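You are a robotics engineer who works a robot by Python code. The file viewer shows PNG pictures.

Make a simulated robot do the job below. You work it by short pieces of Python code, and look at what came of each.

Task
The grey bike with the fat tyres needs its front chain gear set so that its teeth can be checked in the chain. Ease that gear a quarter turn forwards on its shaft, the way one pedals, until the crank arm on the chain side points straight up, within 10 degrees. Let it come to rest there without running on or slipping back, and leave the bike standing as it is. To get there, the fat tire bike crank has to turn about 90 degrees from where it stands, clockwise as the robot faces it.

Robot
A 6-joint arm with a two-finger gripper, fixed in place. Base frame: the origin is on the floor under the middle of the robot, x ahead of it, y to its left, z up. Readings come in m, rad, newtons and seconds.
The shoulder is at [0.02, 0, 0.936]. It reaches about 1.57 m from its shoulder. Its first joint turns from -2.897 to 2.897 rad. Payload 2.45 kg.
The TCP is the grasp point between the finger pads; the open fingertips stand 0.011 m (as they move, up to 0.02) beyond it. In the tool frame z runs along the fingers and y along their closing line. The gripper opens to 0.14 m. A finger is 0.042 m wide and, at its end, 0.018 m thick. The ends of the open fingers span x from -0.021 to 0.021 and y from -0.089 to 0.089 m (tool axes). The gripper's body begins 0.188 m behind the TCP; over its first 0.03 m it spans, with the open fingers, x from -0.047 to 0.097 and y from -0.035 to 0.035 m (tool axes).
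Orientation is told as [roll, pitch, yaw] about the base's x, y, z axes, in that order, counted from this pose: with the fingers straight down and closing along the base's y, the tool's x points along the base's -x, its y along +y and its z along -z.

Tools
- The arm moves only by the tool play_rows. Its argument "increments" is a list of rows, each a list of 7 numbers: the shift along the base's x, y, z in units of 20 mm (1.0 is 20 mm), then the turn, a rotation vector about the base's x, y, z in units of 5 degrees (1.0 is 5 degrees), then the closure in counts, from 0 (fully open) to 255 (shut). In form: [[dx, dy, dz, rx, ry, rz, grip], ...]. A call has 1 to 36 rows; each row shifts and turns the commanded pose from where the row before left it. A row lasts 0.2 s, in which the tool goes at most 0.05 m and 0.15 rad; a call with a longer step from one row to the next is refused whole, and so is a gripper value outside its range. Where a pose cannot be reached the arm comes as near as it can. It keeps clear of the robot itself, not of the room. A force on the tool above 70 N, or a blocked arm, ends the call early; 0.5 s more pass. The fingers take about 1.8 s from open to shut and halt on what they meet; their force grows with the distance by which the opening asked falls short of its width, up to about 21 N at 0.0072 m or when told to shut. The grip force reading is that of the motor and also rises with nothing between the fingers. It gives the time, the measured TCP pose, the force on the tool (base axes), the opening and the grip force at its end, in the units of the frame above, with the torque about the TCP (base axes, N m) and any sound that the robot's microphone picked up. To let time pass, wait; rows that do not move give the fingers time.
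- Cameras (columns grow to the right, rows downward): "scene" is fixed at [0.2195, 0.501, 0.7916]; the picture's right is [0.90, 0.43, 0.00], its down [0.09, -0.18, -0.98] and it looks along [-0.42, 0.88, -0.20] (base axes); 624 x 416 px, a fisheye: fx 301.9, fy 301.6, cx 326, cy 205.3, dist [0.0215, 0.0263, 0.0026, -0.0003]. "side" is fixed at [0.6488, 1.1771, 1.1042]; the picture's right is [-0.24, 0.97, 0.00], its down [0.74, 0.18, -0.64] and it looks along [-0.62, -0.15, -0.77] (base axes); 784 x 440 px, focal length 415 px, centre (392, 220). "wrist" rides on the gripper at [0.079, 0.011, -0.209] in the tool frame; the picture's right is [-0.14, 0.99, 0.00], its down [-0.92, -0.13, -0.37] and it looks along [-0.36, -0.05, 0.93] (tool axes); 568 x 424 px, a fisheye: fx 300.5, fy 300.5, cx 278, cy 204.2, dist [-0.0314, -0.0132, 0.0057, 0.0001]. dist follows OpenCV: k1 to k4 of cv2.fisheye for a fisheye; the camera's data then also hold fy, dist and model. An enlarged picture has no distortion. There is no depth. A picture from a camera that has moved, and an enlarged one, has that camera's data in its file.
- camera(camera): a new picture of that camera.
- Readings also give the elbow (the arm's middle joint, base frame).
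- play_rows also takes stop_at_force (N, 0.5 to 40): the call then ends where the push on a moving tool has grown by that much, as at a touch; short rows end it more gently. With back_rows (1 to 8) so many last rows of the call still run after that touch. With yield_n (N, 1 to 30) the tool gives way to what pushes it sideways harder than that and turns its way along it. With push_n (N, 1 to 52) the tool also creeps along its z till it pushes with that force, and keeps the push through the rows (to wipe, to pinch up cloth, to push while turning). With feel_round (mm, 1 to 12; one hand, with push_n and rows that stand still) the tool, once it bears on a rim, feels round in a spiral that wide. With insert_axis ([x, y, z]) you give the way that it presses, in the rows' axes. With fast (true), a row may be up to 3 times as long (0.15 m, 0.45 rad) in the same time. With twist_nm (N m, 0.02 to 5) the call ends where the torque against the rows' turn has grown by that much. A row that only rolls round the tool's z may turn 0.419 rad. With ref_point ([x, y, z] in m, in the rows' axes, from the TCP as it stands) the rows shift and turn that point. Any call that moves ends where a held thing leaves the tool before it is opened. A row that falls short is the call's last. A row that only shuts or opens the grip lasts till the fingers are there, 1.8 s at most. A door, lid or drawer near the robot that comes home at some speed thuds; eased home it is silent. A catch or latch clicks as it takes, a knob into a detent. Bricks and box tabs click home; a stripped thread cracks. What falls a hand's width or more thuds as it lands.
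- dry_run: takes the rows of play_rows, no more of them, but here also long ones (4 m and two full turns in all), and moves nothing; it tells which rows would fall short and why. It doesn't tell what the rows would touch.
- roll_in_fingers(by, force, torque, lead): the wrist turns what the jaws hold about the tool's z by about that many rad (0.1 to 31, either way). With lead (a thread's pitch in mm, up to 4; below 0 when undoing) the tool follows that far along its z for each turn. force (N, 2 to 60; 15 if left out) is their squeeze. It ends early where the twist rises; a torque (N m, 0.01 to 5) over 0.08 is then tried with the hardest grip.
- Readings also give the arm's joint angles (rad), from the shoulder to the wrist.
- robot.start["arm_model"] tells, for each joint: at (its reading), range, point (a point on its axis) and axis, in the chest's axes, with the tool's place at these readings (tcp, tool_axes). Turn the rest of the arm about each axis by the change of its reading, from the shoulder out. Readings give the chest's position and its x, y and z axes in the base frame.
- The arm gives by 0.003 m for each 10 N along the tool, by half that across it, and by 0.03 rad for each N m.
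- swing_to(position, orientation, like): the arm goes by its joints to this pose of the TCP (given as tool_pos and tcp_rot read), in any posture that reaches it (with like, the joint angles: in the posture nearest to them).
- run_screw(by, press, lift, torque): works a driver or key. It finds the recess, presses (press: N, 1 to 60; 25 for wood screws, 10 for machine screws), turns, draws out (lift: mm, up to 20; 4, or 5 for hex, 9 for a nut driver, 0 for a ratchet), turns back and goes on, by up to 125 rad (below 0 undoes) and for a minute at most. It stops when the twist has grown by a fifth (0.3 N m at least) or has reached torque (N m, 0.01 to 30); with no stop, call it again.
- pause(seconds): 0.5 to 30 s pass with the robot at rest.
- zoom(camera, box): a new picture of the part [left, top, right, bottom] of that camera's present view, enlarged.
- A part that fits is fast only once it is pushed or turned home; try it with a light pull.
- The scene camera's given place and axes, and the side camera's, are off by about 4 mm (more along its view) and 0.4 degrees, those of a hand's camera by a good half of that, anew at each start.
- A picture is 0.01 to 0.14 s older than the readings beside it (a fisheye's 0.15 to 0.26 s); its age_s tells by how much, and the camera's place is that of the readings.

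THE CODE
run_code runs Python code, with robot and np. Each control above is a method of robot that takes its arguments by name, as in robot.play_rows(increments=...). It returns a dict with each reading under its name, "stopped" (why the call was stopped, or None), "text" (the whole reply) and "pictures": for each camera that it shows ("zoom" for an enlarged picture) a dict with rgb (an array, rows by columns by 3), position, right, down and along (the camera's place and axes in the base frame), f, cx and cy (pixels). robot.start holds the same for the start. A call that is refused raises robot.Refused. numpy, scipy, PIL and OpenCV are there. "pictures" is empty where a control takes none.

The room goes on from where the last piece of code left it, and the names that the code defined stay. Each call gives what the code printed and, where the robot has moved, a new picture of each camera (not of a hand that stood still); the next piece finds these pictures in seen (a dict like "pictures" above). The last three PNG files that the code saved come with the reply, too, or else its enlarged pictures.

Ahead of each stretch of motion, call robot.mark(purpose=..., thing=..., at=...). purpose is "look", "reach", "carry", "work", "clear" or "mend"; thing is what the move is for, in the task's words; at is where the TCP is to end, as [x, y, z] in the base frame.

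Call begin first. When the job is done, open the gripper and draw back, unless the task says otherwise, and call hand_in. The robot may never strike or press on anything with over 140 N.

Request:
begin()

```text
The code runs in /workdir/runs/start0.
time_s: 0.0
tool_pos: [-0.3832, 0.5611, 0.5174]
tcp_rot: [-0.001, 0.0, 0.0]
ft_force: [-0.3, -0.6, -0.1]
ft_torque: [0.02, -0.03, -0.04]
finger_gap: 0.1398
grip_force: 0.1
joint angles: [-2.194, 0.831, 0.0, 2.14, 0.0, 0.169, 2.194]
elbow: [-0.3021, 0.4445, 1.3732]
chest position: [-0.0, 0.001, 0.9352]
chest axes: [[1.0, -0.0001, 0.0001], [0.0001, 1.0, -0.0001], [-0.0001, 0.0001, 1.0]]
at 0 s; pictures: scene, wrist, side
```

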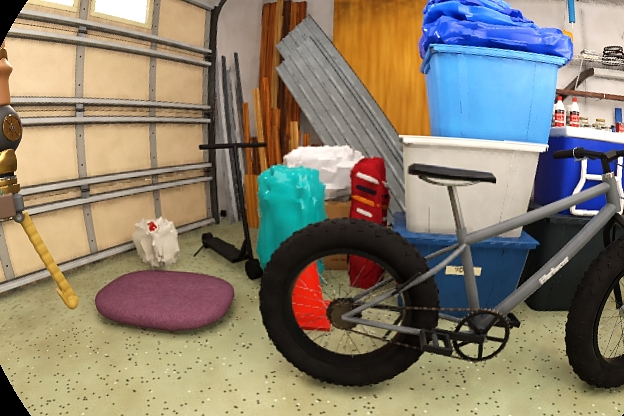

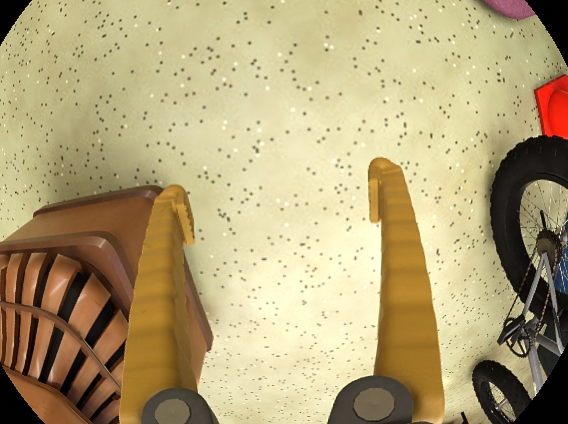

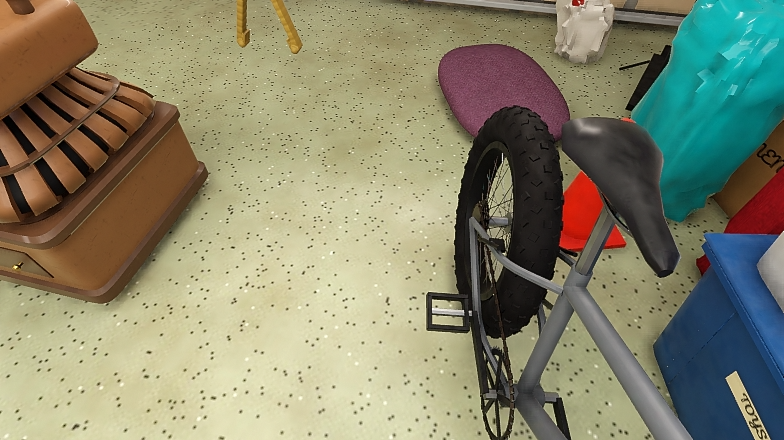

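```python
print(robot.start.keys())
print(robot.start['arm_model'])
for k,v in robot.start['pictures'].items():
    print(k,{a:(b if a!='rgb' else b.shape) for a,b in v.items()})
z1=robot.zoom(camera='scene',box=[400,285,540,378])
z2=robot.zoom(camera='side',box=[400,270,620,440])
z3=robot.zoom(camera='wrist',box=[478,290,568,380])
for z in (z1,z2,z3):
    print(z['text']); print({a:(b if a!='rgb' else b.shape) for a,b in z['pictures']['zoom'].items()})
```

```text
dict_keys(['stopped', 'text', 'time_s', 'tool_pos', 'tcp_rot', 'ft_force', 'ft_torque', 'finger_gap', 'grip_force', 'joint angles', 'elbow', 'chest position', 'chest axes', 'pictures', 'arm_model'])
{'at': [-2.19405, 0.83113, 0.0, 2.14065, 0.0007, 0.16982, 2.19336], 'range': [[-2.86234, 2.86234], [-1.46608, 2.05949], [0.0, 0.0], [0.03491, 2.56563], [-2.86234, 2.86234], [-2.00713, 2.00713], [-3.00197, 3.00197]], 'point': [[0.02, -0.0001, -0.2169], [0.0201, -0.0001, 0.0003], [-0.0705, 0.1258, 0.1418], [-0.3007, 0.446, 0.4367], [-0.3457, 0.5086, 0.2713], [-0.3826, 0.56, -0.0973], [-0.3827, 0.56, -0.1673]], 'axis': [[-0.0001, 0.0001, -1.0], [-0.812, -0.5837, 0.0], [0.0, 0.0, 0.0], [-0.812, -0.5837, 0.0], [-0.0988, 0.1374, -0.9856], [-0.8124, -0.5831, 0.0001], [-0.0002, 0.0001, -1.0]], 'slides': [False, False, False, False, False, False, False], 'tcp': [-0.3827, 0.5601, -0.4173], 'tool_axes': [[-1.0, -0.0001, 0.0002], [-0.0001, 1.0, 0.0001], [-0.0002, 0.0001, -1.0]]}
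scene {'position': array([0.2195, 0.501 , 0.7916]), 'right': array([0.9009, 0.4341, 0.    ]), 'down': array([ 0.0888, -0.1842, -0.9789]), 'along': array([-0.4249,  0.8818, -0.2045]), 'f': 301.9, 'cx': 326.0, 'cy': 205.3, 'fy': 301.6, 'dist': array([ 0.0215,  0.0263,  0.0026, -0.0003]), 'model': 'fisheye', 'age_s': 0.198, 'rgb': (416, 624, 3)}
wrist {'position': array([-0.4622,  0.5723,  0.7269]), 'right': array([0.1362, 0.9907, 0.0012]), 'down': array([ 0.9214, -0.1271,  0.3672]), 'along': array([ 0.3639, -0.0489, -0.9301]), 'f': 300.5, 'cx': 278.0, 'cy': 204.2, 'fy': 300.5, 'dist': array([-0.0314, -0.0132,  0.0057,  0.0001]), 'model': 'fisheye', 'age_s': 0.251, 'rgb': (424, 568, 3)}
side {'position': array([0.6488, 1.1771, 1.1042]), 'right': array([-0.2359,  0.9718,  0.    ]), 'down': array([ 0.745 ,  0.1809, -0.6421]), 'along': array([-0.624 , -0.1515, -0.7666]), 'f': 414.9, 'cx': 392.0, 'cy': 220.0, 'age_s': 0.042, 'rgb': (440, 784, 3)}
3.00 times; it has an f, cx and cy of its own
{'position': array([0.2195, 0.501 , 0.7916]), 'right': array([0.9009, 0.4341, 0.    ]), 'down': array([ 0.0888, -0.1842, -0.9789]), 'along': array([-0.4249,  0.8818, -0.2045]), 'f': 906.9, 'cx': -232.0, 'cy': -158.6, 'age_s': 0.198, 'rgb': (624, 624, 3)}
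2.59 times; it has an f, cx and cy of its own
{'position': array([0.6488, 1.1771, 1.1042]), 'right': array([-0.2359,  0.9718,  0.    ]), 'down': array([ 0.745 ,  0.1809, -0.6421]), 'along': array([-0.624 , -0.1515, -0.7666]), 'f': 1073.9, 'cx': 86.6, 'cy': -129.4, 'age_s': 0.042, 'rgb': (440, 784, 3)}
1.06 times; it has an f, cx and cy of its own
{'position': array([-0.4622,  0.5723,  0.7269]), 'right': array([0.1362, 0.9907, 0.0012]), 'down': array([ 0.9214, -0.1271,  0.3672]), 'along': array([ 0.3639, -0.0489, -0.9301]), 'f': 318.2, 'cx': -114.6, 'cy': -114.6, 'age_s': 0.251, 'rgb': (568, 568, 3)}
at 0 s; pictures: 002_zoom.png, 003_zoom.png, 004_zoom.png
```

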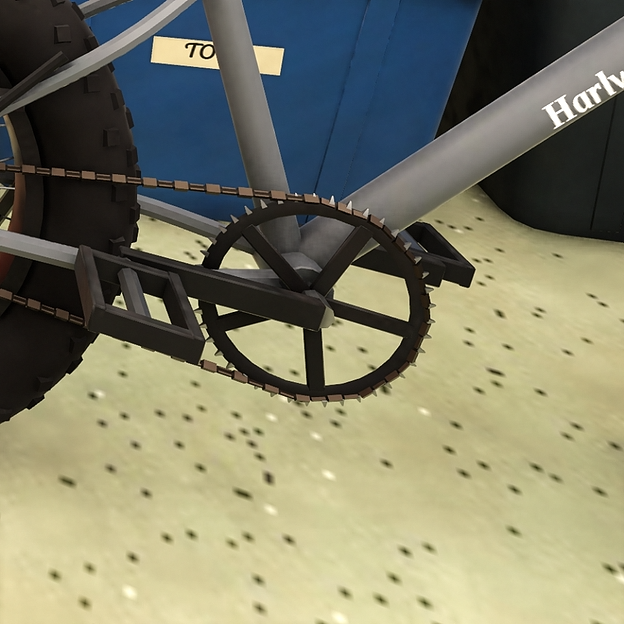

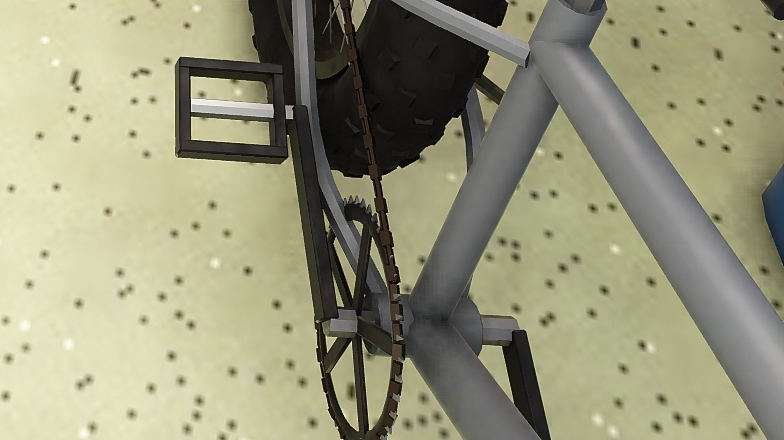

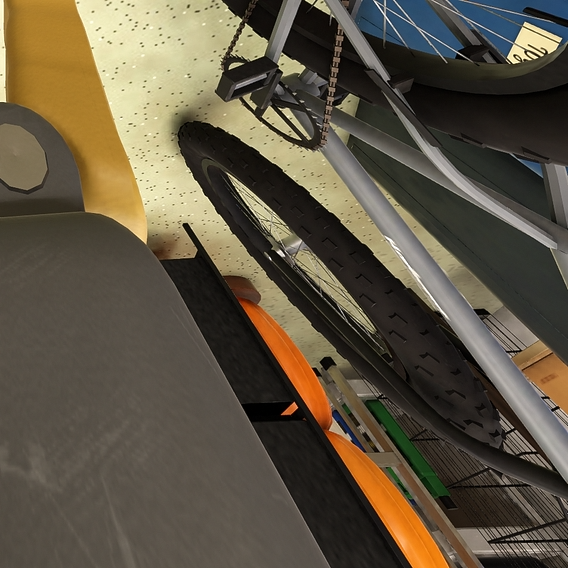

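```python
from PIL import Image
import cv2
def Z(cam,box):
    z=robot.zoom(camera=cam,box=box); p=z['pictures']['zoom']
    print(z['text'],p['f'],p['cx'],p['cy'],p['rgb'].shape)
    return p
A=Z('scene',[415,305,490,365])
B=Z('side',[410,275,520,345])
C=Z('side',[460,350,590,430])
```

```text
5.99 times; it has an f, cx and cy of its own 1809.1 -567.6 -587.0 (624, 624, 3)
6.29 times; it has an f, cx and cy of its own 2607.9 -66.9 -345.7 (440, 784, 3)
5.50 times; it has an f, cx and cy of its own 2281.9 -339.5 -715.0 (440, 784, 3)
at 0 s; pictures: 005_zoom.png, 006_zoom.png, 007_zoom.png
```

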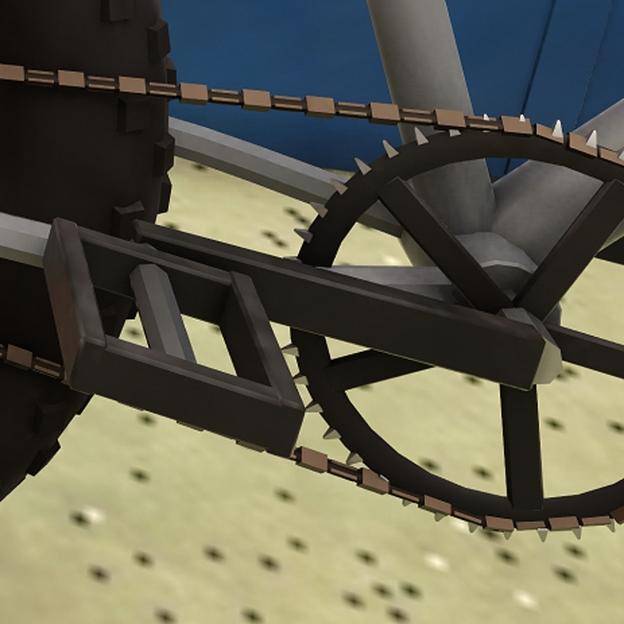

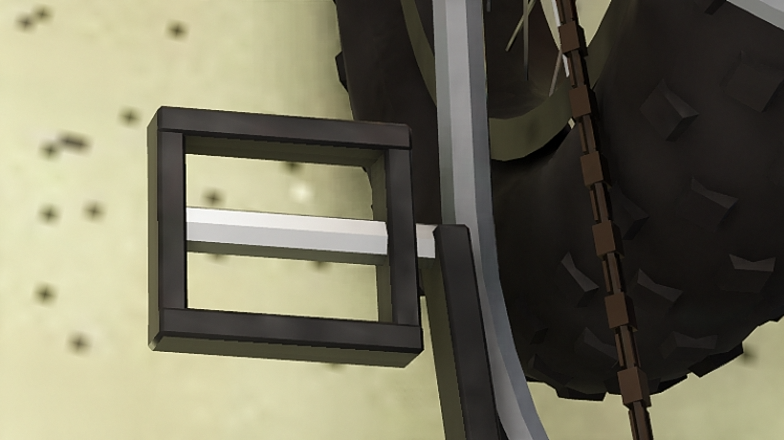

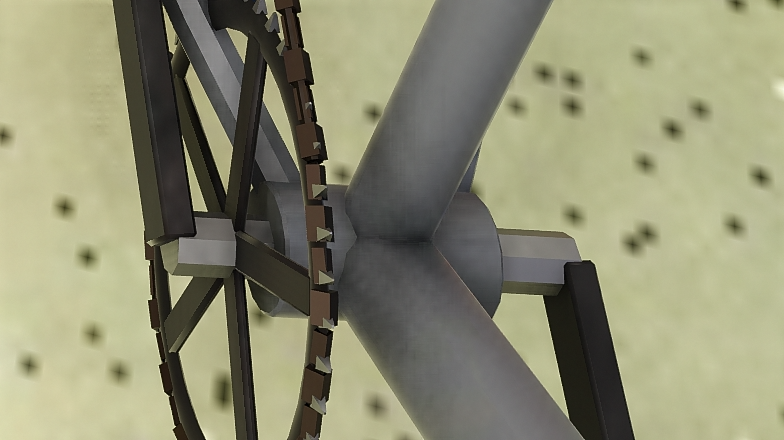

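```python
def ray(p,u,v):
    if p.get('model')=='fisheye':
        K=np.array([[p['f'],0,p['cx']],[0,p['fy'],p['cy']],[0,0,1]])
        x,y=cv2.fisheye.undistortPoints(np.array([[[u,v]]],float),K,np.array(p['dist']))[0,0]
    else:
        x=(u-p['cx'])/p['f'];y=(v-p['cy'])/p['f']
    d=p['right']*x+p['down']*y+p['along']
    return np.array(p['position']),d/np.linalg.norm(d)
def tri(*obs):
    M=np.zeros((3,3));b=np.zeros(3);rs=[ray(*o) for o in obs]
    for o,d in rs:
        P=np.eye(3)-np.outer(d,d);M+=P;b+=P@o
    X=np.linalg.solve(M,b)
    return X,[np.linalg.norm(np.cross(X-o,d)) for o,d in rs]
def proj(p,X):
    X=np.atleast_2d(X)-p['position']
    c=np.stack([X@p['right'],X@p['down'],X@p['along']],1)
    if p.get('model')=='fisheye':
        r=np.hypot(c[:,0],c[:,1]);th=np.arctan2(r,c[:,2]);k=p['dist']
        td=th*(1+k[0]*th**2+k[1]*th**4+k[2]*th**6+k[3]*th**8)
        return np.stack([p['cx']+p['f']*td*c[:,0]/r,p['cy']+p['fy']*td*c[:,1]/r],1)
    return np.stack([p['cx']+p['f']*c[:,0]/c[:,2],p['cy']+p['f']*c[:,1]/c[:,2]],1)
np.set_printoptions(precision=4,suppress=True)
pts={'or':((81,342),(160,106),B),'ir':((56,218),(410,124),B),'if':((250,277),(422,350),B),'of':((304,408),(160,335),B),
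'ofb':((292,455),(150,349),B),
'shaft':((548,360),(172,255),C),'crank_tip_top_out':((136,232),(437,226),B),'crank_root_top_out':((546,341),(163,236),C),'crank_root_bot_out':((531,390),(146,243),C)}
P={}
for k,(a,b,c) in pts.items():
    P[k],e=tri((A,*a),(c,*b));print(k,P[k],np.array(e))
D=Z('scene',[445,295,530,370])
E=Z('scene',[250,130,624,400])
F=Z('side',[420,150,620,350])
```

```text
or [0.1812 1.1449 0.3085] [0.0002 0.0002]
ir [0.1622 1.2308 0.2994] [0.0003 0.0003]
if [0.2385 1.2462 0.2855] [0.0005 0.0005]
of [0.2588 1.1603 0.2962] [0.0007 0.0007]
ofb [0.2561 1.1574 0.2778] [0.0003 0.0003]
shaft [0.3531 1.2947 0.2512] [0.0001 0.0001]
crank_tip_top_out [0.1942 1.2455 0.2921] [0.0014 0.0014]
crank_root_top_out [0.351  1.2895 0.2629] [0.0005 0.0005]
crank_root_bot_out [0.3475 1.2865 0.2409] [0.0002 0.0002]
4.61 times; it has an f, cx and cy of its own 1392.5 -593.7 -404.3 (624, 624, 3)
1.06 times; it has an f, cx and cy of its own 319.7 94.1 196.2 (624, 624, 3)
2.20 times; it has an f, cx and cy of its own 912.8 110.4 154.0 (440, 784, 3)
at 0 s; pictures: 008_zoom.png, 009_zoom.png, 010_zoom.png
```

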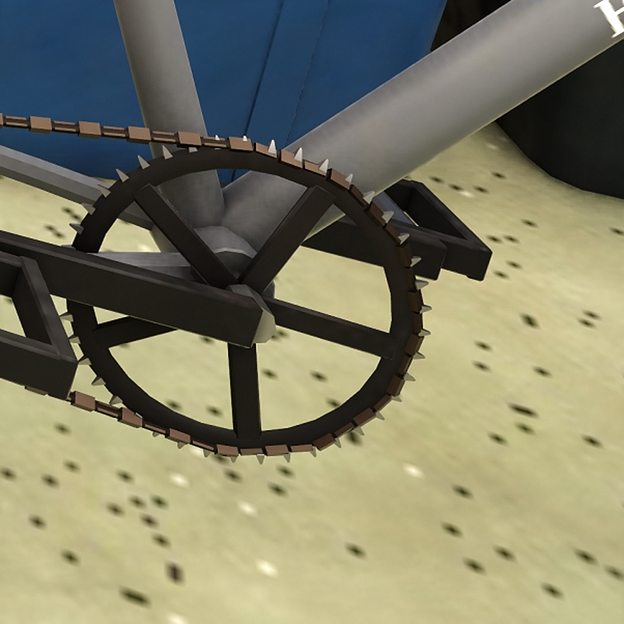

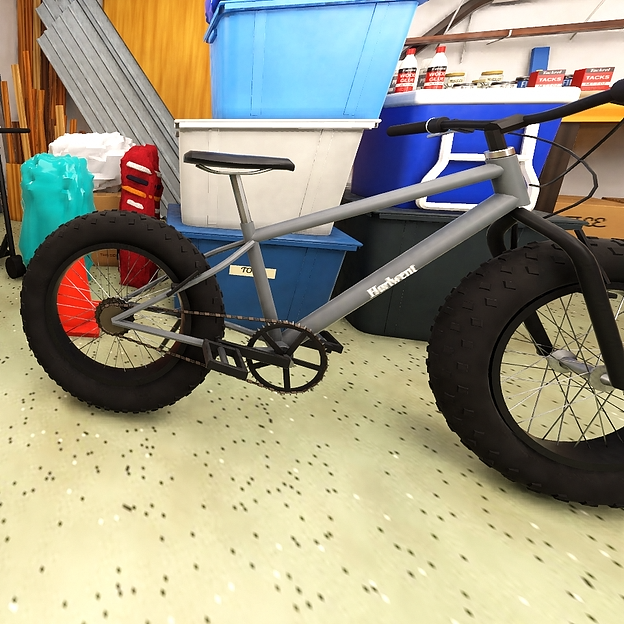

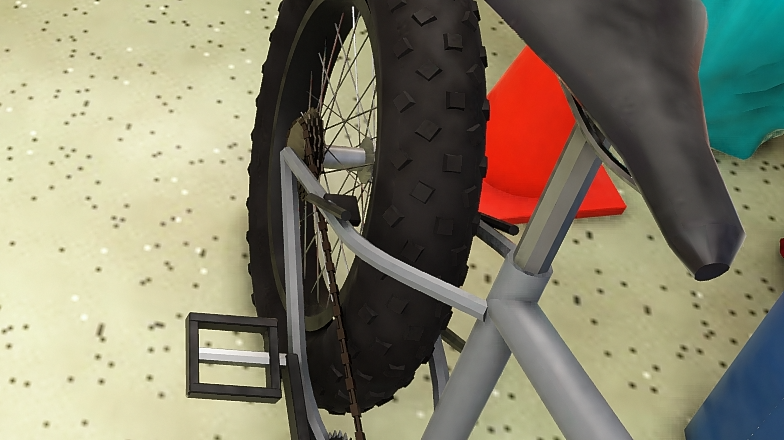

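```python
G=Z('side',[450,340,560,440])
H=Z('scene',[450,305,512,365])
I=Z('scene',[400,155,510,265])
```

```text
4.40 times; it has an f, cx and cy of its own 1825.6 -105.2 -528.0 (440, 784, 3)
6.44 times; it has an f, cx and cy of its own 1945.3 -873.6 -683.3 (624, 624, 3)
4.62 times; it has an f, cx and cy of its own 1395.3 -348.6 286.3 (624, 624, 3)
at 0 s; pictures: 011_zoom.png, 012_zoom.png, 013_zoom.png
```

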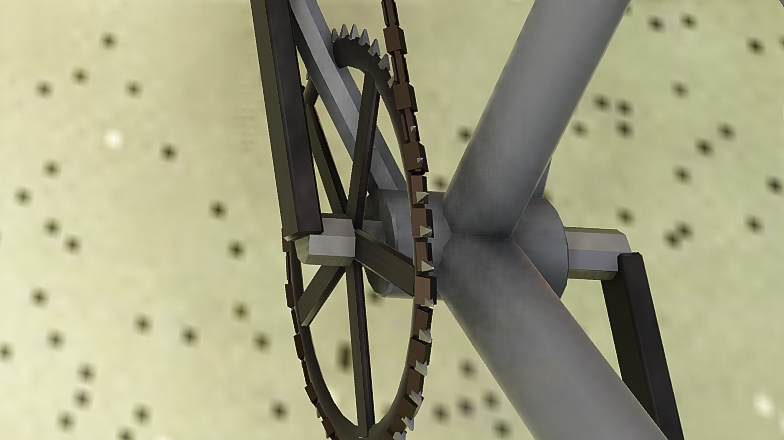

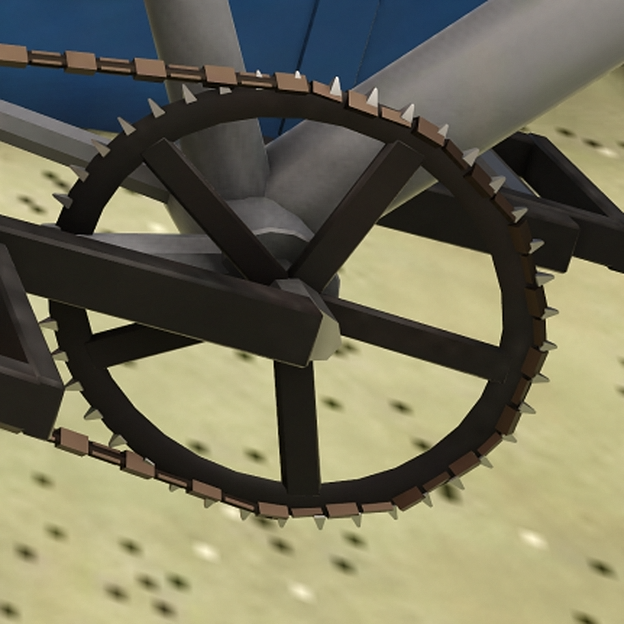

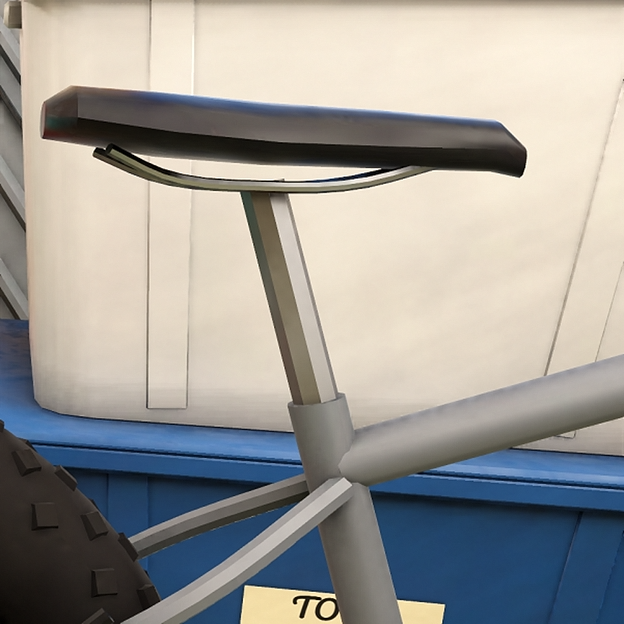

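```python
from scipy.optimize import least_squares
from scipy.spatial.transform import Rotation as Rot
# consecutive tooth tips in H, clockwise
tips={0:(52,194),1:(69,165),2:(92,139),3:(118,117),4:(149,98),5:(184,85),7:(258,70),8:(297,70),9:(337,76),10:(376,88),11:(413,103),12:(448,123),13:(479,148),14:(506,176),15:(528,208),16:(544,242),17:(554,277),18:(558,312),19:(557,346),20:(550,380),21:(536,412),22:(517,442),23:(493,468),24:(464,490),25:(432,507),26:(397,520),27:(360,528),28:(321,530),29:(282,528),30:(244,521),31:(208,509),32:(172,492),34:(108,446),35:(83,418),36:(64,390),37:(50,358),38:(40,325)}
def frame(yaw,lean):
    f=np.array([np.cos(yaw),np.sin(yaw),0]);l=np.array([-np.sin(yaw),np.cos(yaw),0]);zz=np.array([0,0,1.])
    a=l*np.cos(lean)-zz*np.sin(lean);u=np.cross(f,a)
    return f,a,u
gt=[(428,197),(432,231),(434,266),(428,368),(422,397),(414,423)]
for N in (42,43,44):
  def tip(x,i):
    f,a,u=frame(x[3],x[4]);ph=x[6]+i*2*np.pi/N
    return x[:3]+x[5]*(-f*np.cos(ph)+u*np.sin(ph))
  for off in (8,9,10):
    gi=[off,off+1,off+2,off+5,off+6,off+7]
    def res(x):
        r=[proj(H,tip(x,i))[0]-t for i,t in tips.items()]
        r+=[proj(G,tip(x,i))[0]-t for i,t in zip(gi,gt)]
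        return np.ravel(r)
    s=least_squares(res,[0.348,1.315,0.25,0.22,0.11,0.11,0.3])
    print(N,off,np.sqrt(np.mean(s.fun**2)),s.x[:3],np.degrees(s.x[[3,4,6]]),s.x[5])
print(tri((I,317,400),(F,528,262)))
print(tri((I,522,162),(F,711,270)))
```

```text
42 8 6.7810876545730725 [0.3444 1.3217 0.2431] [12.7336  6.7744 19.516 ] 0.09538608156610053
42 9 1.4635650423638091 [0.3426 1.3144 0.2487] [13.2203  7.8812 19.3156] 0.09455300699369149
42 10 7.174535600118705 [0.3409 1.3078 0.2535] [14.1413  8.7019 19.2179] 0.0938063658538084
43 8 7.2584664533183405 [0.3424 1.3249 0.2406] [11.1043  4.9387 22.2831] 0.09663516395012291
43 9 4.109752022181405 [0.3405 1.3178 0.2459] [11.406   6.0035 22.0007] 0.09572231679439476
43 10 8.523943652744888 [0.339  1.3114 0.2506] [12.1497  6.8367 21.829 ] 0.0948634145404504
44 8 9.284745271965663 [0.3402 1.3282 0.2379] [ 9.6794  3.0115 24.9896] 0.09812875768087387
44 9 7.593061844375472 [0.3385 1.3213 0.2431] [ 9.8304  4.0323 24.6494] 0.09714219308200586
44 10 10.908296952314487 [0.3369 1.3151 0.2477] [10.4175  4.8689 24.4195] 0.09617794678460566
(array([0.2302, 1.3814, 0.5579]), [np.float64(0.0009818374564118844), np.float64(0.0009818374564115632)])
(array([0.3215, 1.4213, 0.6991]), [np.float64(0.00027622315345472666), np.float64(0.000276223153454838)])
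at 0 s; pictures: none, as the robot has not moved
```

```python
yaw,lean=np.radians(13.1),np.radians(7.6)
f,a,u=frame(yaw,lean);C0=np.array([0.3426,1.3144,0.2487])
for k,X in P.items():
    d=X-C0;print(k,np.array([d@-f,d@a,d@u]))
am=robot.start['arm_model'];ch=np.array(robot.start['chest position'])
def FK(q,full=False):
    R=np.eye(3);t=np.zeros(3);ps=[]
    for i in range(7):
        ax=np.array(am['axis'][i]);p=np.array(am['point'][i]);ps.append(R@p+t+ch)
        if np.linalg.norm(ax)<.5: continue
        Ri=Rot.from_rotvec(ax/np.linalg.norm(ax)*(q[i]-am['at'][i])).as_matrix()
        t=t+R@(p-Ri@p);R=R@Ri
    out=(R@np.array(am['tcp'])+t+ch,R@np.array(am['tool_axes']).T)
    return out+(ps,) if full else out
def IK(p,R,q0):
    def r(q):
        pp,RR=FK(q);return np.r_[pp-p,0.3*Rot.from_matrix(RR@R.T).as_rotvec(),q[2]]
    s=least_squares(r,q0);return s.x,np.abs(s.fun).max()
R0=np.diag([-1.,1,-1])
def rpy(R): return Rot.from_matrix(R@R0.T).as_euler('xyz')
def Rof(e): return Rot.from_euler('xyz',e).as_matrix()@R0
def pose(phi,ax,rad=0.160):
    r=-f*np.cos(phi)+u*np.sin(phi)
    return C0+rad*r+ax*a,np.stack([r,np.cross(a,r),a],1)
ph0=np.radians(9.6)
q=np.array([-1.25,1.6,0,1.2,0.5,-1.1,2.0])
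for ph,ax in [(9.6,-0.21),(9.6,-0.118),(30,-0.118),(60,-0.118),(95,-0.118),(95,-0.25)]:
    p,R=pose(np.radians(ph),ax);q,e=IK(p,R,q);print(ph,ax,p,rpy(R),q,e)
```

```text
or [ 0.1956 -0.1353  0.0423]
ir [ 0.1946 -0.0469  0.0449]
if [ 0.1169 -0.0473  0.0308]
of [ 0.1166 -0.1362  0.0297]
ofb [ 0.1198 -0.136   0.0112]
shaft [-0.0058 -0.0217 -0.0004]
crank_tip_top_out [ 0.1601 -0.0389  0.0386]
crank_root_top_out [-0.0025 -0.0278  0.0106]
crank_root_bot_out [ 0.0016 -0.027  -0.0115]
9.6 -0.21 [0.2353 1.0793 0.3029] [1.4363 0.1661 0.2063] [-1.2135  1.5761 -0.      1.4306 -0.6004 -1.3261  1.8152] 3.3837599389130446e-11
9.6 -0.118 [0.2147 1.1682 0.2908] [1.4363 0.1661 0.2063] [-1.2696  1.6294  0.      1.2234 -0.5696 -1.1912  1.8941] 3.815929572326127e-09
30 -0.118 [0.2318 1.1794 0.3436] [1.4179 0.5185 0.1524] [-1.2555  1.5603  0.      1.2701 -0.5896 -1.1748  2.2671] 2.0675017253779515e-11
60 -0.118 [0.287  1.2002 0.4017] [1.31   1.0322 0.0034] [-1.2071  1.5019  0.      1.2549 -0.6604 -1.1248  2.8526] 2.9108893073725994e-10
95 -0.118 [0.3779 1.2242 0.4223] [-0.5786  1.4122 -1.9266] [-1.1314  1.521   0.      1.1143 -0.7836 -1.0551  3.5816] 6.779166561443617e-09
95 -0.25 [0.4076 1.0967 0.4398] [-0.5786  1.4122 -1.9266] [-1.0423  1.4216  0.      1.4134 -0.811  -1.22    3.4516] 6.994405055138486e-14
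at 0 s; pictures: none, as the robot has not moved
```

```python
def rows_from(path,p0,Rs,grips):
    rows=[];pp,RR=np.array(p0),Rs
    for (p,R),g in zip(path,grips):
        rows.append([*((p-pp)/0.02),*(np.degrees(Rot.from_matrix(R@RR.T).as_rotvec())/5),float(g)]);pp,RR=p,R
    return [[float(x) for x in r] for r in rows]
ps=np.array(robot.start['tool_pos']);Rs=Rof(robot.start['tcp_rot'])
pg,Rg=pose(ph0,-0.215)
rv=Rot.from_matrix(Rg@Rs.T).as_rotvec()
n=30
sm=lambda t:t*t*(3-2*t)
path=[(ps+(pg-ps)*sm(t),Rot.from_rotvec(rv*sm(t)).as_matrix()@Rs) for t in np.arange(1,n+1)/n]
q=np.array(am['at'])
for p,R in path:
    q,e=IK(p,R,q);print(p,q,round(e,4))
rows=rows_from(path,ps,Rs,np.linspace(0,130,n))
print(robot.dry_run(increments=rows)['text'])
```

```text
[-0.3812  0.5628  0.5167] [-2.1915  0.8327 -0.      2.1414 -0.0081  0.1642  2.1995] 0.0
[-0.3753  0.5676  0.5147] [-2.183   0.8345 -0.      2.1475 -0.0473  0.144   2.2293] 0.0
[-0.3658  0.5755  0.5114] [-2.1692  0.8378 -0.      2.1569 -0.1357  0.1118  2.3025] 0.0
[-0.3531  0.586   0.507 ] [-2.1501  0.8428 -0.      2.169  -0.368   0.0706  2.5142] 0.0
[-0.3373  0.5991  0.5016] [-2.126   0.8502  0.      2.1829 -1.3123  0.0378  3.4327] 0.0
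[-0.3188  0.6145  0.4952] [-2.0969  0.8602  0.      2.1977 -2.4499  0.0741  4.5397] 0.0
[-0.2977  0.6319  0.4879] [-2.0627  0.8736 -0.      2.2124 -2.7425  0.1448  4.7968] 0.0
[-0.2745  0.6512  0.4799] [-2.0237  0.8906  0.      2.2257 -2.8642  0.2268  4.8784] 0.0
[-0.2494  0.672   0.4712] [-1.9801  0.9116 -0.      2.2364 -2.94    0.316   4.9094] 0.0
[-0.2226  0.6942  0.462 ] [-1.9321  0.9367 -0.      2.2433 -2.999   0.4099  4.9191] 0.0
[-0.1944  0.7176  0.4522] [-1.8802  0.9659 -0.      2.245  -3.0513  0.5064  4.9176] 0.0
[-0.1651  0.7418  0.4421] [-1.8252  0.9986 -0.      2.2405 -3.1013  0.6029  4.9097] 0.0
[-0.135   0.7668  0.4317] [-1.768   1.0344 -0.      2.2289 -3.1512  0.697   4.8981] 0.0
[-0.1043  0.7922  0.4212] [-1.7096  1.0725  0.      2.2095 -3.2021  0.7867  4.8849] 0.0
[-0.0734  0.8178  0.4105] [-1.6512  1.1123 -0.      2.182  -3.2542  0.8699  4.8715] 0.0
[-0.0424  0.8434  0.3998] [-1.5941  1.1529 -0.      2.1464 -3.3074  0.9455  4.8595] 0.0
[-0.0118  0.8688  0.3892] [-1.5394  1.194  -0.      2.1031 -3.3608  1.0128  4.8501] 0.0
[0.0183 0.8938 0.3788] [-1.488   1.2349  0.      2.0529 -3.4137  1.0717  4.8442] 0.0
[0.0476 0.9181 0.3687] [-1.4407  1.2754  0.      1.9966 -3.4649  1.1226  4.8424] 0.0
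[0.0758 0.9414 0.359 ] [-1.3979  1.3152 -0.      1.9356 -3.5133  1.1662  4.8447] 0.0
[0.1026 0.9636 0.3498] [-1.3599  1.354  -0.      1.8711 -3.558   1.2032  4.8512] 0.0
[0.1278 0.9845 0.3411] [-1.3267  1.3914 -0.      1.8046 -3.5982  1.2343  4.8611] 0.0
[0.151  1.0037 0.3331] [-1.2981  1.4272  0.      1.7379 -3.6336  1.2602  4.8739] 0.0
[0.172  1.0211 0.3258] [-1.274   1.4608 -0.      1.6729 -3.6639  1.2814  4.8884] 0.0
[0.1905 1.0365 0.3194] [-1.2541  1.4916 -0.      1.6115 -3.689   1.2984  4.9038] 0.0
[0.2063 1.0496 0.314 ] [-1.2382  1.5187 -0.      1.556  -3.7092  1.3115  4.9187] 0.0
[0.2191 1.0601 0.3096] [-1.2259  1.5415 -0.      1.5088 -3.7246  1.3212  4.9322] 0.0
[0.2286 1.068  0.3063] [-1.2172  1.5588  0.      1.4724 -3.7355  1.3277  4.9429] 0.0
[0.2344 1.0728 0.3043] [-1.212   1.5699 -0.      1.4491 -3.742   1.3316  4.95  ] 0.0
[0.2364 1.0745 0.3036] [-1.2102  1.5737  0.      1.441  -3.7442  1.3328  4.9524] 0.0
would fall short: row 2, 3, 4, 5, 6, 7, 8, 9, 10, 11, 12, 13, 14, 15, 16, 17, 18, 19, 20, 21, 22, 23, 24, 25, 26, 27, 28, 29 (row 2: the arm would meet the robot's body; short by 0.006 m and 0.017 rad; another posture of the arm reaches the last pose)
at 0 s; pictures: scene, wrist, side
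```

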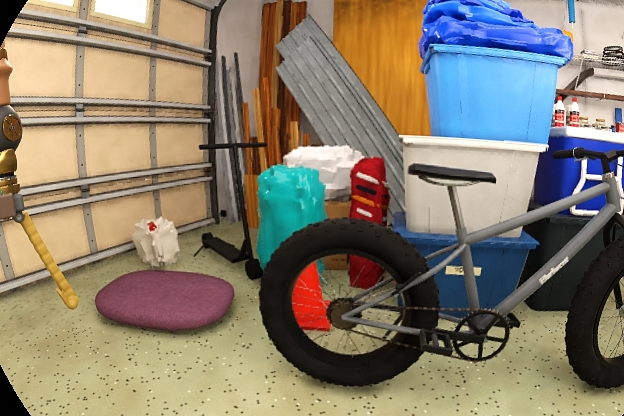

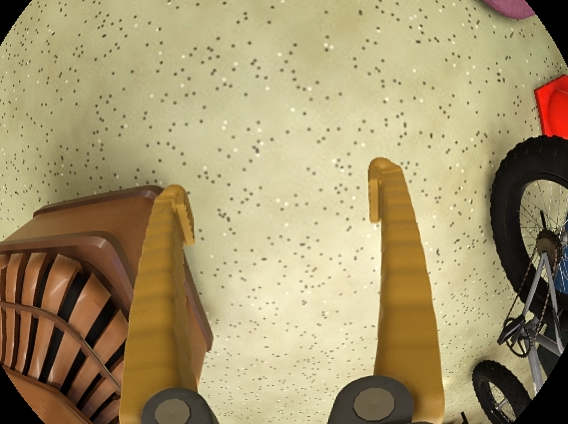

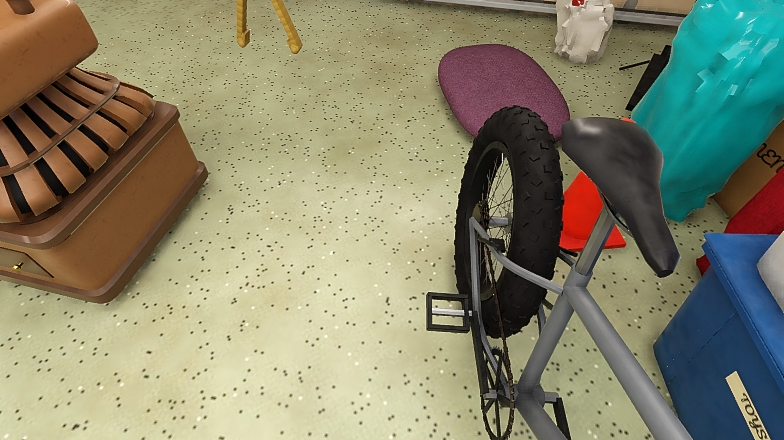

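```python
q0=np.array(am['at'])
qa,e=IK(pg,Rg,np.array([-1.21,1.57,0,1.44,2.54,1.33,-1.33]));print(qa,e)
def show(qs):
    tot=0;L=0;pp,RR=FK(q0)
    for q in qs:
        p,R=FK(q);tot+=Rot.from_matrix(R@RR.T).magnitude();L+=np.linalg.norm(p-pp);pp,RR=p,R
        d=p-ps;w=(pg-ps)/np.linalg.norm(pg-ps)
        print(p,'z',R[:,2],'x',R[:,0],'ax %.3f'%((p-C0)@a),'off %.3f'%np.linalg.norm(d-w*(d@w)))
    print('turn',np.degrees(tot),'len',L)
show([q0+(qa-q0)*t for t in np.linspace(0,1,13)[1:]])
n=32
qs=[q0+(qa-q0)*sm(t) for t in np.arange(1,n+1)/n]
path=[FK(q) for q in qs]
rows=rows_from(path,FK(q0)[0],FK(q0)[1],np.linspace(0,130,n))
print(np.max(np.linalg.norm(np.array(rows)[:,:3],axis=1))*0.02,np.max(np.linalg.norm(np.array(rows)[:,3:6],axis=1))*np.radians(5))
ext=[pose(ph0,-0.118),pose(np.radians(40),-0.118),pose(np.radians(70),-0.118),pose(np.radians(97),-0.118)]
rows2=rows_from(path+ext,FK(q0)[0],FK(q0)[1],np.r_[np.linspace(0,130,n),[130]*4])
print(robot.dry_run(increments=rows2)['text'])
```

```text
[-1.2102  1.5737  0.      1.441   2.539   1.3328 -1.3307] 5.212719145220035e-11
[-0.3475  0.5777  0.4845] z [ 0.001  -0.1094 -0.994 ] x [-1.     -0.0049 -0.0005] ax -0.587 off 0.024
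[-0.3242  0.5913  0.4538] z [-0.0565 -0.2158 -0.9748] x [-0.9982 -0.0061  0.0592] ax -0.575 off 0.047
[-0.3118  0.6091  0.4263] z [-0.1674 -0.2935 -0.9412] x [-0.9847  0.0038  0.174 ] ax -0.557 off 0.067
[-0.3061  0.6373  0.4023] z [-0.3168 -0.3207 -0.8926] x [-0.9446  0.0218  0.3274] ax -0.528 off 0.084
[-0.3007  0.6796  0.382 ] z [-0.4815 -0.2832 -0.8294] x [-0.869   0.031   0.4939] ax -0.486 off 0.103
[-0.2877  0.7368  0.365 ] z [-0.6344 -0.1766 -0.7526] x [-0.7655  0.0082  0.6433] ax -0.431 off 0.124
[-0.2592  0.8064  0.3511] z [-0.7477 -0.0077 -0.664 ] x [-0.6623 -0.0629  0.7466] ax -0.369 off 0.146
[-0.2088  0.8825  0.3396] z [-0.7983  0.2064 -0.5657] x [-0.5991 -0.1764  0.781 ] ax -0.305 off 0.160
[-0.1328  0.9567  0.3298] z [-0.7706  0.4404 -0.4607] x [-0.6096 -0.2986  0.7343] ax -0.249 off 0.160
[-0.0305  1.0196  0.321 ] z [-0.6595  0.6644 -0.3516] x [-0.7011 -0.375   0.6065] ax -0.210 off 0.136
[0.0948 1.0616 0.3125] z [-0.4717  0.8481 -0.2413] x [-0.8417 -0.3516  0.4098] ax -0.197 off 0.083
[0.2364 1.0745 0.3036] z [-0.2247  0.9654 -0.1323] x [-0.9653 -0.202   0.1653] ax -0.215 off 0.000
turn 157.57956847862116 len 0.9434417456229617
0.05634760748488507 0.15038118414386475
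would fall short: row 2, 3, 4, 5, 6, 7, 8, 9, 10, 11, 12, 13, 14, 15, 16, 17, 18, 19, 20, 21, 22, 23, 24, 25, 26, 27, 28, 29, 30, 31, 32, 33, 34, 35, 36 (row 2: the arm would meet the robot's body; short by 0.004 m and 0.0 rad; another posture of the arm reaches the last pose)
at 0 s; pictures: scene, wrist, side
```

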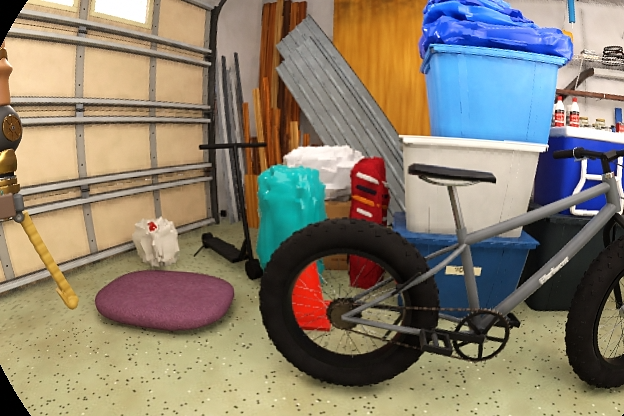

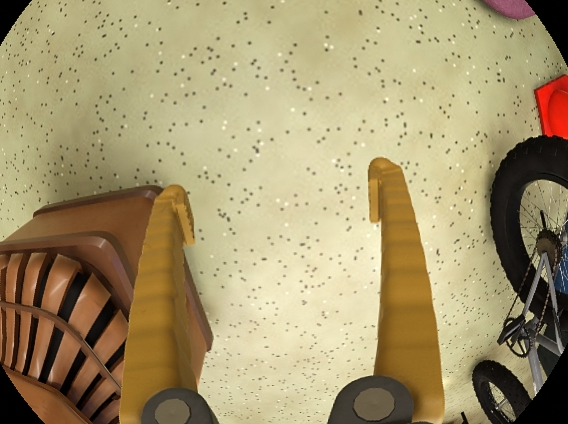

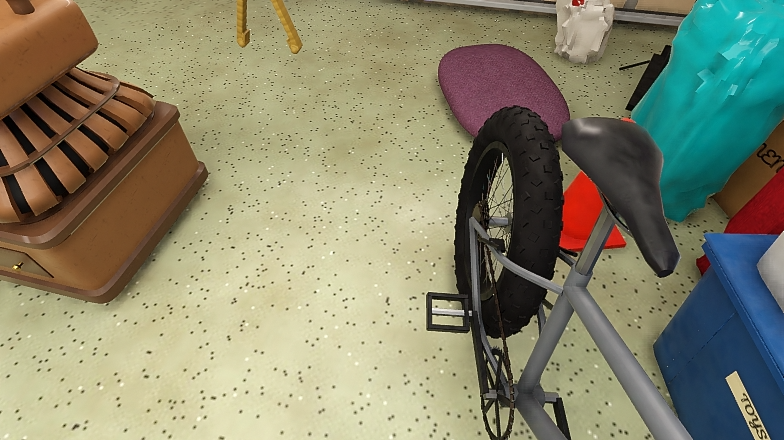

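```python
for nm,r in [('+x',[2,0,0,0,0,0]),('-x',[-2,0,0,0,0,0]),('+y',[0,2,0,0,0,0]),('-y',[0,-2,0,0,0,0]),('+z',[0,0,2,0,0,0]),('-z',[0,0,-2,0,0,0]),('rx',[0,0,0,1,0,0]),('-rx',[0,0,0,-1,0,0]),('ry',[0,0,0,0,1,0]),('-ry',[0,0,0,0,-1,0]),('rz',[0,0,0,0,0,1]),('-rz',[0,0,0,0,0,-1])]:
    print(nm,robot.dry_run(increments=[r+[0]])['text'])
for j in (0,1,3,4,5,6):
    for s in (1,-1):
        qs=[]
        for k in range(1,4):
            q=q0.copy();q[j]+=s*0.03*k;qs.append(q)
        print(j,s,robot.dry_run(increments=rows_from([FK(q) for q in qs],*FK(q0),[0]*3))['text'])
```

```text
+x would fall short: row 1 (row 1: the arm would meet the robot's body; short by 0.036 m and 0.0 rad; no clear posture reaches the last pose from here; it does with the tool turned by [0.262, 0.0, 0.0] rad about the base axes)
-x every row is in reach
+y would fall short: row 1 (row 1: the arm would meet the robot's body; short by 0.035 m and 0.0 rad; no clear posture reaches the last pose from here; it does with the tool turned by [0.262, 0.0, 0.0] rad about the base axes)
-y every row is in reach
+z every row is in reach
-z would fall short: row 1 (row 1: the arm would meet the robot's body; short by 0.033 m and 0.0 rad; no clear posture reaches the last pose from here; it does with the tool turned by [0.262, 0.0, 0.0] rad about the base axes)
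rx every row is in reach
-rx would fall short: row 1 (row 1: the arm would meet the robot's body; short by 0.0 m and 0.07 rad; no clear posture reaches the last pose from here; it does with the tool turned by [0.262, 0.0, 0.0] rad about the base axes)
ry would fall short: row 1 (row 1: the arm would meet the robot's body; short by 0.0 m and 0.07 rad; no clear posture reaches the last pose from here; it does with the tool turned by [0.262, 0.0, -0.017] rad about the base axes)
-ry every row is in reach
rz every row is in reach
-rz every row is in reach
0 1 would fall short: row 1, 2, 3 (row 1: the arm would meet the robot's body; short by 0.018 m and 0.035 rad; no clear posture reaches the last pose from here; it does with the tool turned by [0.175, -0.209, 0.0] rad about the base axes)
0 -1 every row is in reach
1 1 would fall short: row 1, 2, 3 (row 1: the arm would meet the robot's body; short by 0.016 m and 0.017 rad; no clear posture reaches the last pose from here; it does with the tool turned by [0.262, 0.0, 0.017] rad about the base axes)
1 -1 every row is in reach
3 1 every row is in reach
3 -1 every row is in reach
4 1 every row is in reach
4 -1 every row is in reach
5 1 every row is in reach
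5 -1 every row is in reach
6 1 every row is in reach
6 -1 every row is in reach
at 0 s; pictures: scene, wrist, side
```

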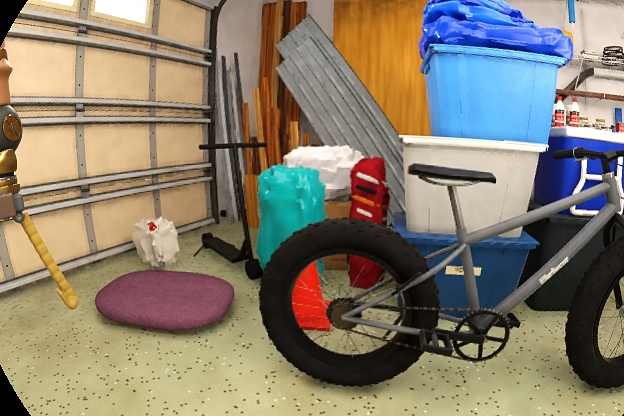

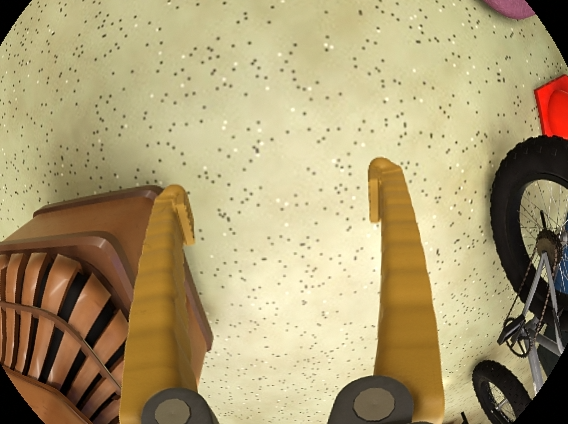

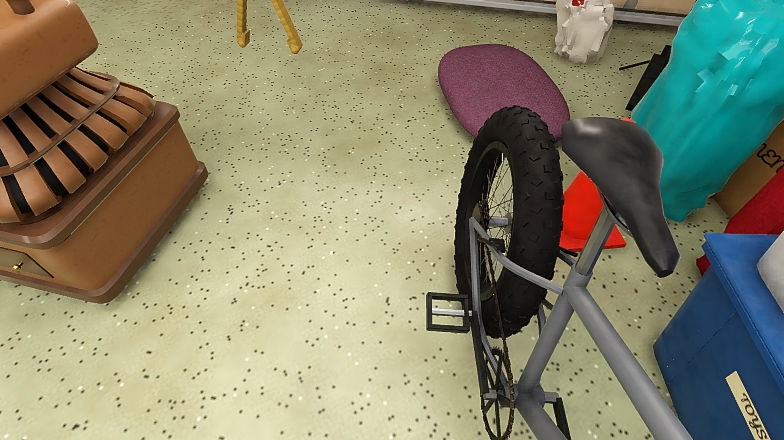

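```python
import re
def dry_q(qs):
    return robot.dry_run(increments=rows_from([FK(q) for q in qs],*FK(q0),[0]*len(qs)))['text']
for j0 in (-2.3,-2.1,-2.0,-1.9,-1.8,-1.7,-1.6,-1.5,-1.4,-1.3,-1.2,-1.1,-1.0):
    q1=q0.copy();q1[1]=0.4;q1[3]=1.9;q1[5]=0.5
    q2=q1.copy();q2[0]=j0
    qs=[q0+(q1-q0)*t for t in (.5,1)]+[q1+(q2-q1)*t for t in (.25,.5,.75,1)]
    js=np.arange(0.45,1.76,0.05)
    for j1 in js:
        q=q2.copy();q[1]=j1;q[3]=1.9-(j1-0.4)*0.9;qs.append(q)
    try: t=dry_q(qs)
    except robot.Refused as e: print(j0,e);continue
    m=re.search(r'\(row (\d+)',t)
    print(j0,(qs[int(m.group(1))-1][:2],t[t.find('('):]) if m else t)
J=Z('side',[0,0,260,320])
```

```text
-2.3 (array([-2.194,  0.4  ]), "(row 2: the arm would meet the robot's body; short by 0.138 m and 0.105 rad; another posture of the arm reaches the last pose)")
-2.1 (array([-2.194,  0.4  ]), "(row 2: the arm would meet the robot's body; short by 0.138 m and 0.105 rad; no clear posture reaches the last pose from here)")
-2.0 (array([-2.194,  0.4  ]), "(row 2: the arm would meet the robot's body; short by 0.138 m and 0.105 rad; no clear posture reaches the last pose from here)")
-1.9 (array([-2.194,  0.4  ]), "(row 2: the arm would meet the robot's body; short by 0.138 m and 0.105 rad; no clear posture reaches the last pose from here)")
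-1.8 (array([-2.194,  0.4  ]), "(row 2: the arm would meet the robot's body; short by 0.138 m and 0.105 rad; no clear posture reaches the last pose from here)")
-1.7 (array([-2.194,  0.4  ]), "(row 2: the arm would meet the robot's body; short by 0.138 m and 0.105 rad; another posture of the arm reaches the last pose)")
-1.6 (array([-2.194,  0.4  ]), "(row 2: the arm would meet the robot's body; short by 0.138 m and 0.105 rad; another posture of the arm reaches the last pose)")
-1.5 (array([-2.194,  0.4  ]), "(row 2: the arm would meet the robot's body; short by 0.138 m and 0.105 rad; another posture of the arm reaches the last pose)")
-1.4 (array([-2.194,  0.4  ]), "(row 2: the arm would meet the robot's body; short by 0.138 m and 0.105 rad; another posture of the arm reaches the last pose)")
-1.3 (array([-2.194,  0.4  ]), "(row 2: the arm would meet the robot's body; short by 0.138 m and 0.105 rad; another posture of the arm reaches the last pose)")
-1.2 (array([-2.194,  0.4  ]), "(row 2: the arm would meet the robot's body; short by 0.138 m and 0.105 rad; another posture of the arm reaches the last pose)")
-1.1 (array([-2.194,  0.4  ]), "(row 2: the arm would meet the robot's body; short by 0.138 m and 0.105 rad; another posture of the arm reaches the last pose)")
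-1.0 (array([-2.194,  0.4  ]), "(row 2: the arm would meet the robot's body; short by 0.138 m and 0.105 rad; another posture of the arm reaches the last pose)")
1.38 times; it has an f, cx and cy of its own 570.5 539.0 302.5 (440, 784, 3)
at 0 s; pictures: scene, wrist, side, 056_zoom.png
```

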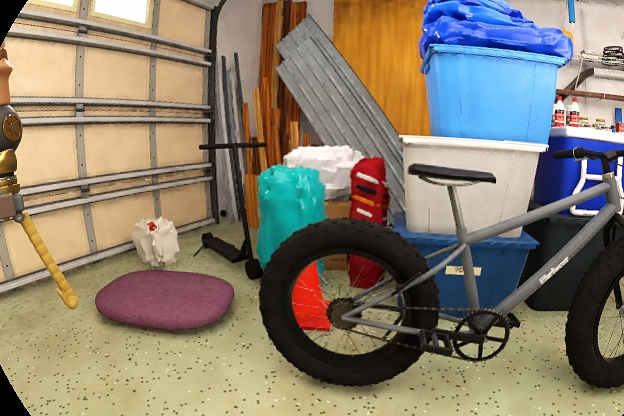

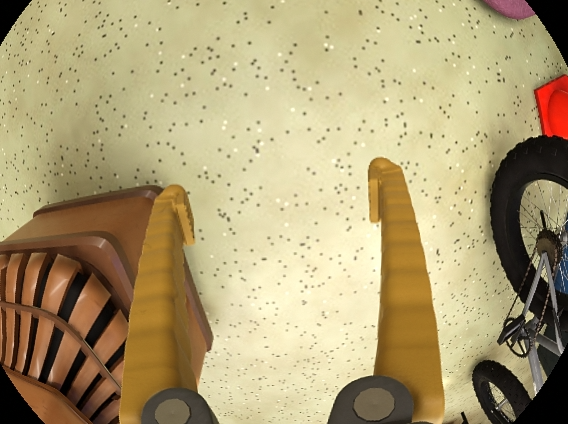

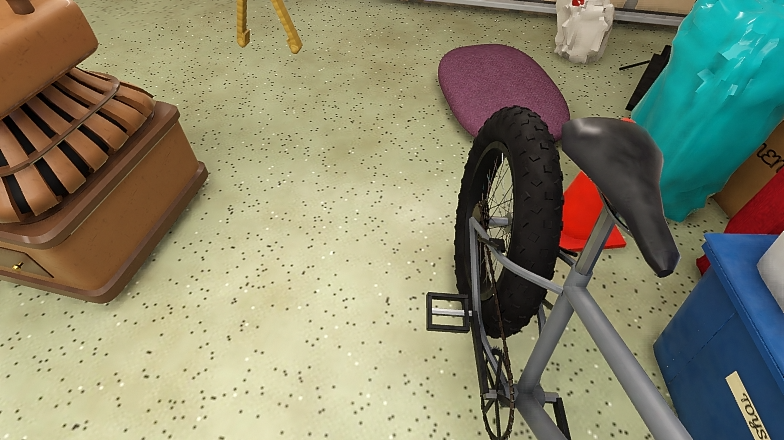

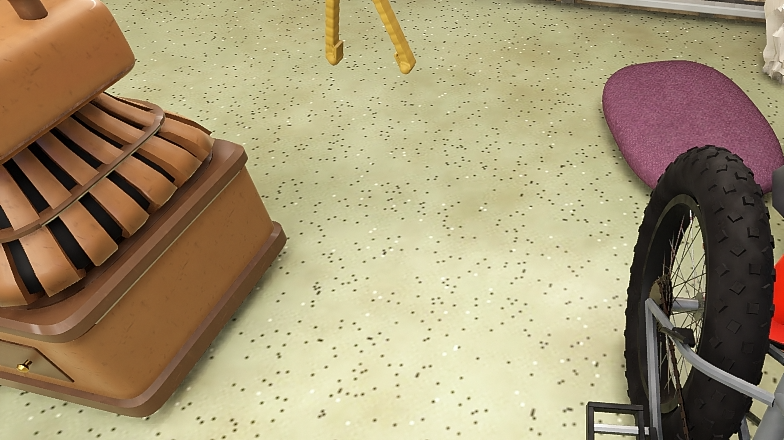

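```python
import time
def first_bad(qs):
    t=dry_q(qs);m=re.search(r'\(row (\d+)',t)
    return (int(m.group(1))-1 if m else None),t
t0=time.time()
for ang in range(0,360,15):
    d=np.array([np.cos(np.radians(ang)),np.sin(np.radians(ang))])
    qs=[]
    for k in range(1,31):
        q=q0.copy();q[:2]+=d*0.03*k;q[3]-=max(0,d[1])*0.03*k;qs.append(q)
    i,t=first_bad(qs)
    print(ang,None if i is None else (i,qs[i][:2]),t[t.find('('):][:150] if i is not None else t)
print(time.time()-t0)
```

```text
0 (0, array([-2.1641,  0.8311])) (row 1: the arm would meet the robot's body; short by 0.018 m and 0.035 rad; another posture of the arm reaches the last pose)
15 (0, array([-2.1651,  0.8389])) (row 1: the arm would meet the robot's body; short by 0.018 m and 0.017 rad; another posture of the arm reaches the last pose)
30 (0, array([-2.1681,  0.8461])) (row 1: the arm would meet the robot's body; short by 0.017 m and 0.017 rad; another posture of the arm reaches the last pose)
45 (0, array([-2.1728,  0.8523])) (row 1: the arm would meet the robot's body; short by 0.017 m and 0.017 rad; another posture of the arm reaches the last pose)
60 (0, array([-2.179 ,  0.8571])) (row 1: the arm would meet the robot's body; short by 0.017 m and 0.017 rad; no clear posture reaches the last pose from here; it does with the tool t
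75 (0, array([-2.1863,  0.8601])) (row 1: the arm would meet the robot's body; short by 0.015 m and 0.0 rad; no clear posture reaches the last pose from here)
90 (0, array([-2.194 ,  0.8611])) (row 1: the arm would meet the robot's body; short by 0.014 m and 0.0 rad; no clear posture reaches the last pose from here; it does with the tool tur
105 (0, array([-2.2018,  0.8601])) (row 1: the arm would meet the robot's body; short by 0.009 m and 0.0 rad; another posture of the arm reaches the last pose)
120 None every row is in reach
135 None every row is in reach
150 (25, array([-2.8695,  1.2211])) (row 26: joint 1 at its end (1 is at the shoulder); short by 0.008 m and 0.017 rad; no clear posture reaches the last pose from here; it does with the
165 (23, array([-2.8895,  1.0175])) (row 24: joint 1 at its end (1 is at the shoulder); short by 0.022 m and 0.017 rad; no clear posture reaches the last pose from here)
180 (22, array([-2.884 ,  0.8311])) (row 23: joint 1 at its end (1 is at the shoulder); short by 0.014 m and 0.017 rad; no clear posture reaches the last pose from here)
195 (23, array([-2.8895,  0.6448])) (row 24: joint 1 at its end (1 is at the shoulder); short by 0.022 m and 0.017 rad; no clear posture reaches the last pose from here; it does with the
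210 (25, array([-2.8695,  0.4411])) (row 26: joint 1 at its end (1 is at the shoulder); short by 0.007 m and 0.0 rad; no clear posture reaches the last pose from here; it does with the t
225 None every row is in reach
240 (13, array([-2.404 ,  0.4674])) (row 14: the arm would meet the robot's body; short by 0.019 m and 0.017 rad; another posture of the arm reaches the last pose)
255 (11, array([-2.2872,  0.4834])) (row 12: the arm would meet the robot's body; short by 0.024 m and 0.035 rad; no clear posture reaches the last pose from here; it does with the tool 
270 (10, array([-2.194 ,  0.5011])) (row 11: the arm would meet the robot's body; short by 0.015 m and 0.017 rad; no clear posture reaches the last pose from here)
285 (0, array([-2.1863,  0.8022])) (row 1: the arm would meet the robot's body; short by 0.009 m and 0.017 rad; no clear posture reaches the last pose from here)
300 (0, array([-2.179 ,  0.8051])) (row 1: the arm would meet the robot's body; short by 0.016 m and 0.017 rad; no clear posture reaches the last pose from here)
315 (0, array([-2.1728,  0.8099])) (row 1: the arm would meet the robot's body; short by 0.019 m and 0.017 rad; no clear posture reaches the last pose from here; it does with the tool t
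330 (0, array([-2.1681,  0.8161])) (row 1: the arm would meet the robot's body; short by 0.018 m and 0.017 rad; no clear posture reaches the last pose from here; it does with the tool t
345 (0, array([-2.1651,  0.8234])) (row 1: the arm would meet the robot's body; short by 0.018 m and 0.035 rad; another posture of the arm reaches the last pose)
24.401605129241943
at 0 s; pictures: scene, wrist, side
```

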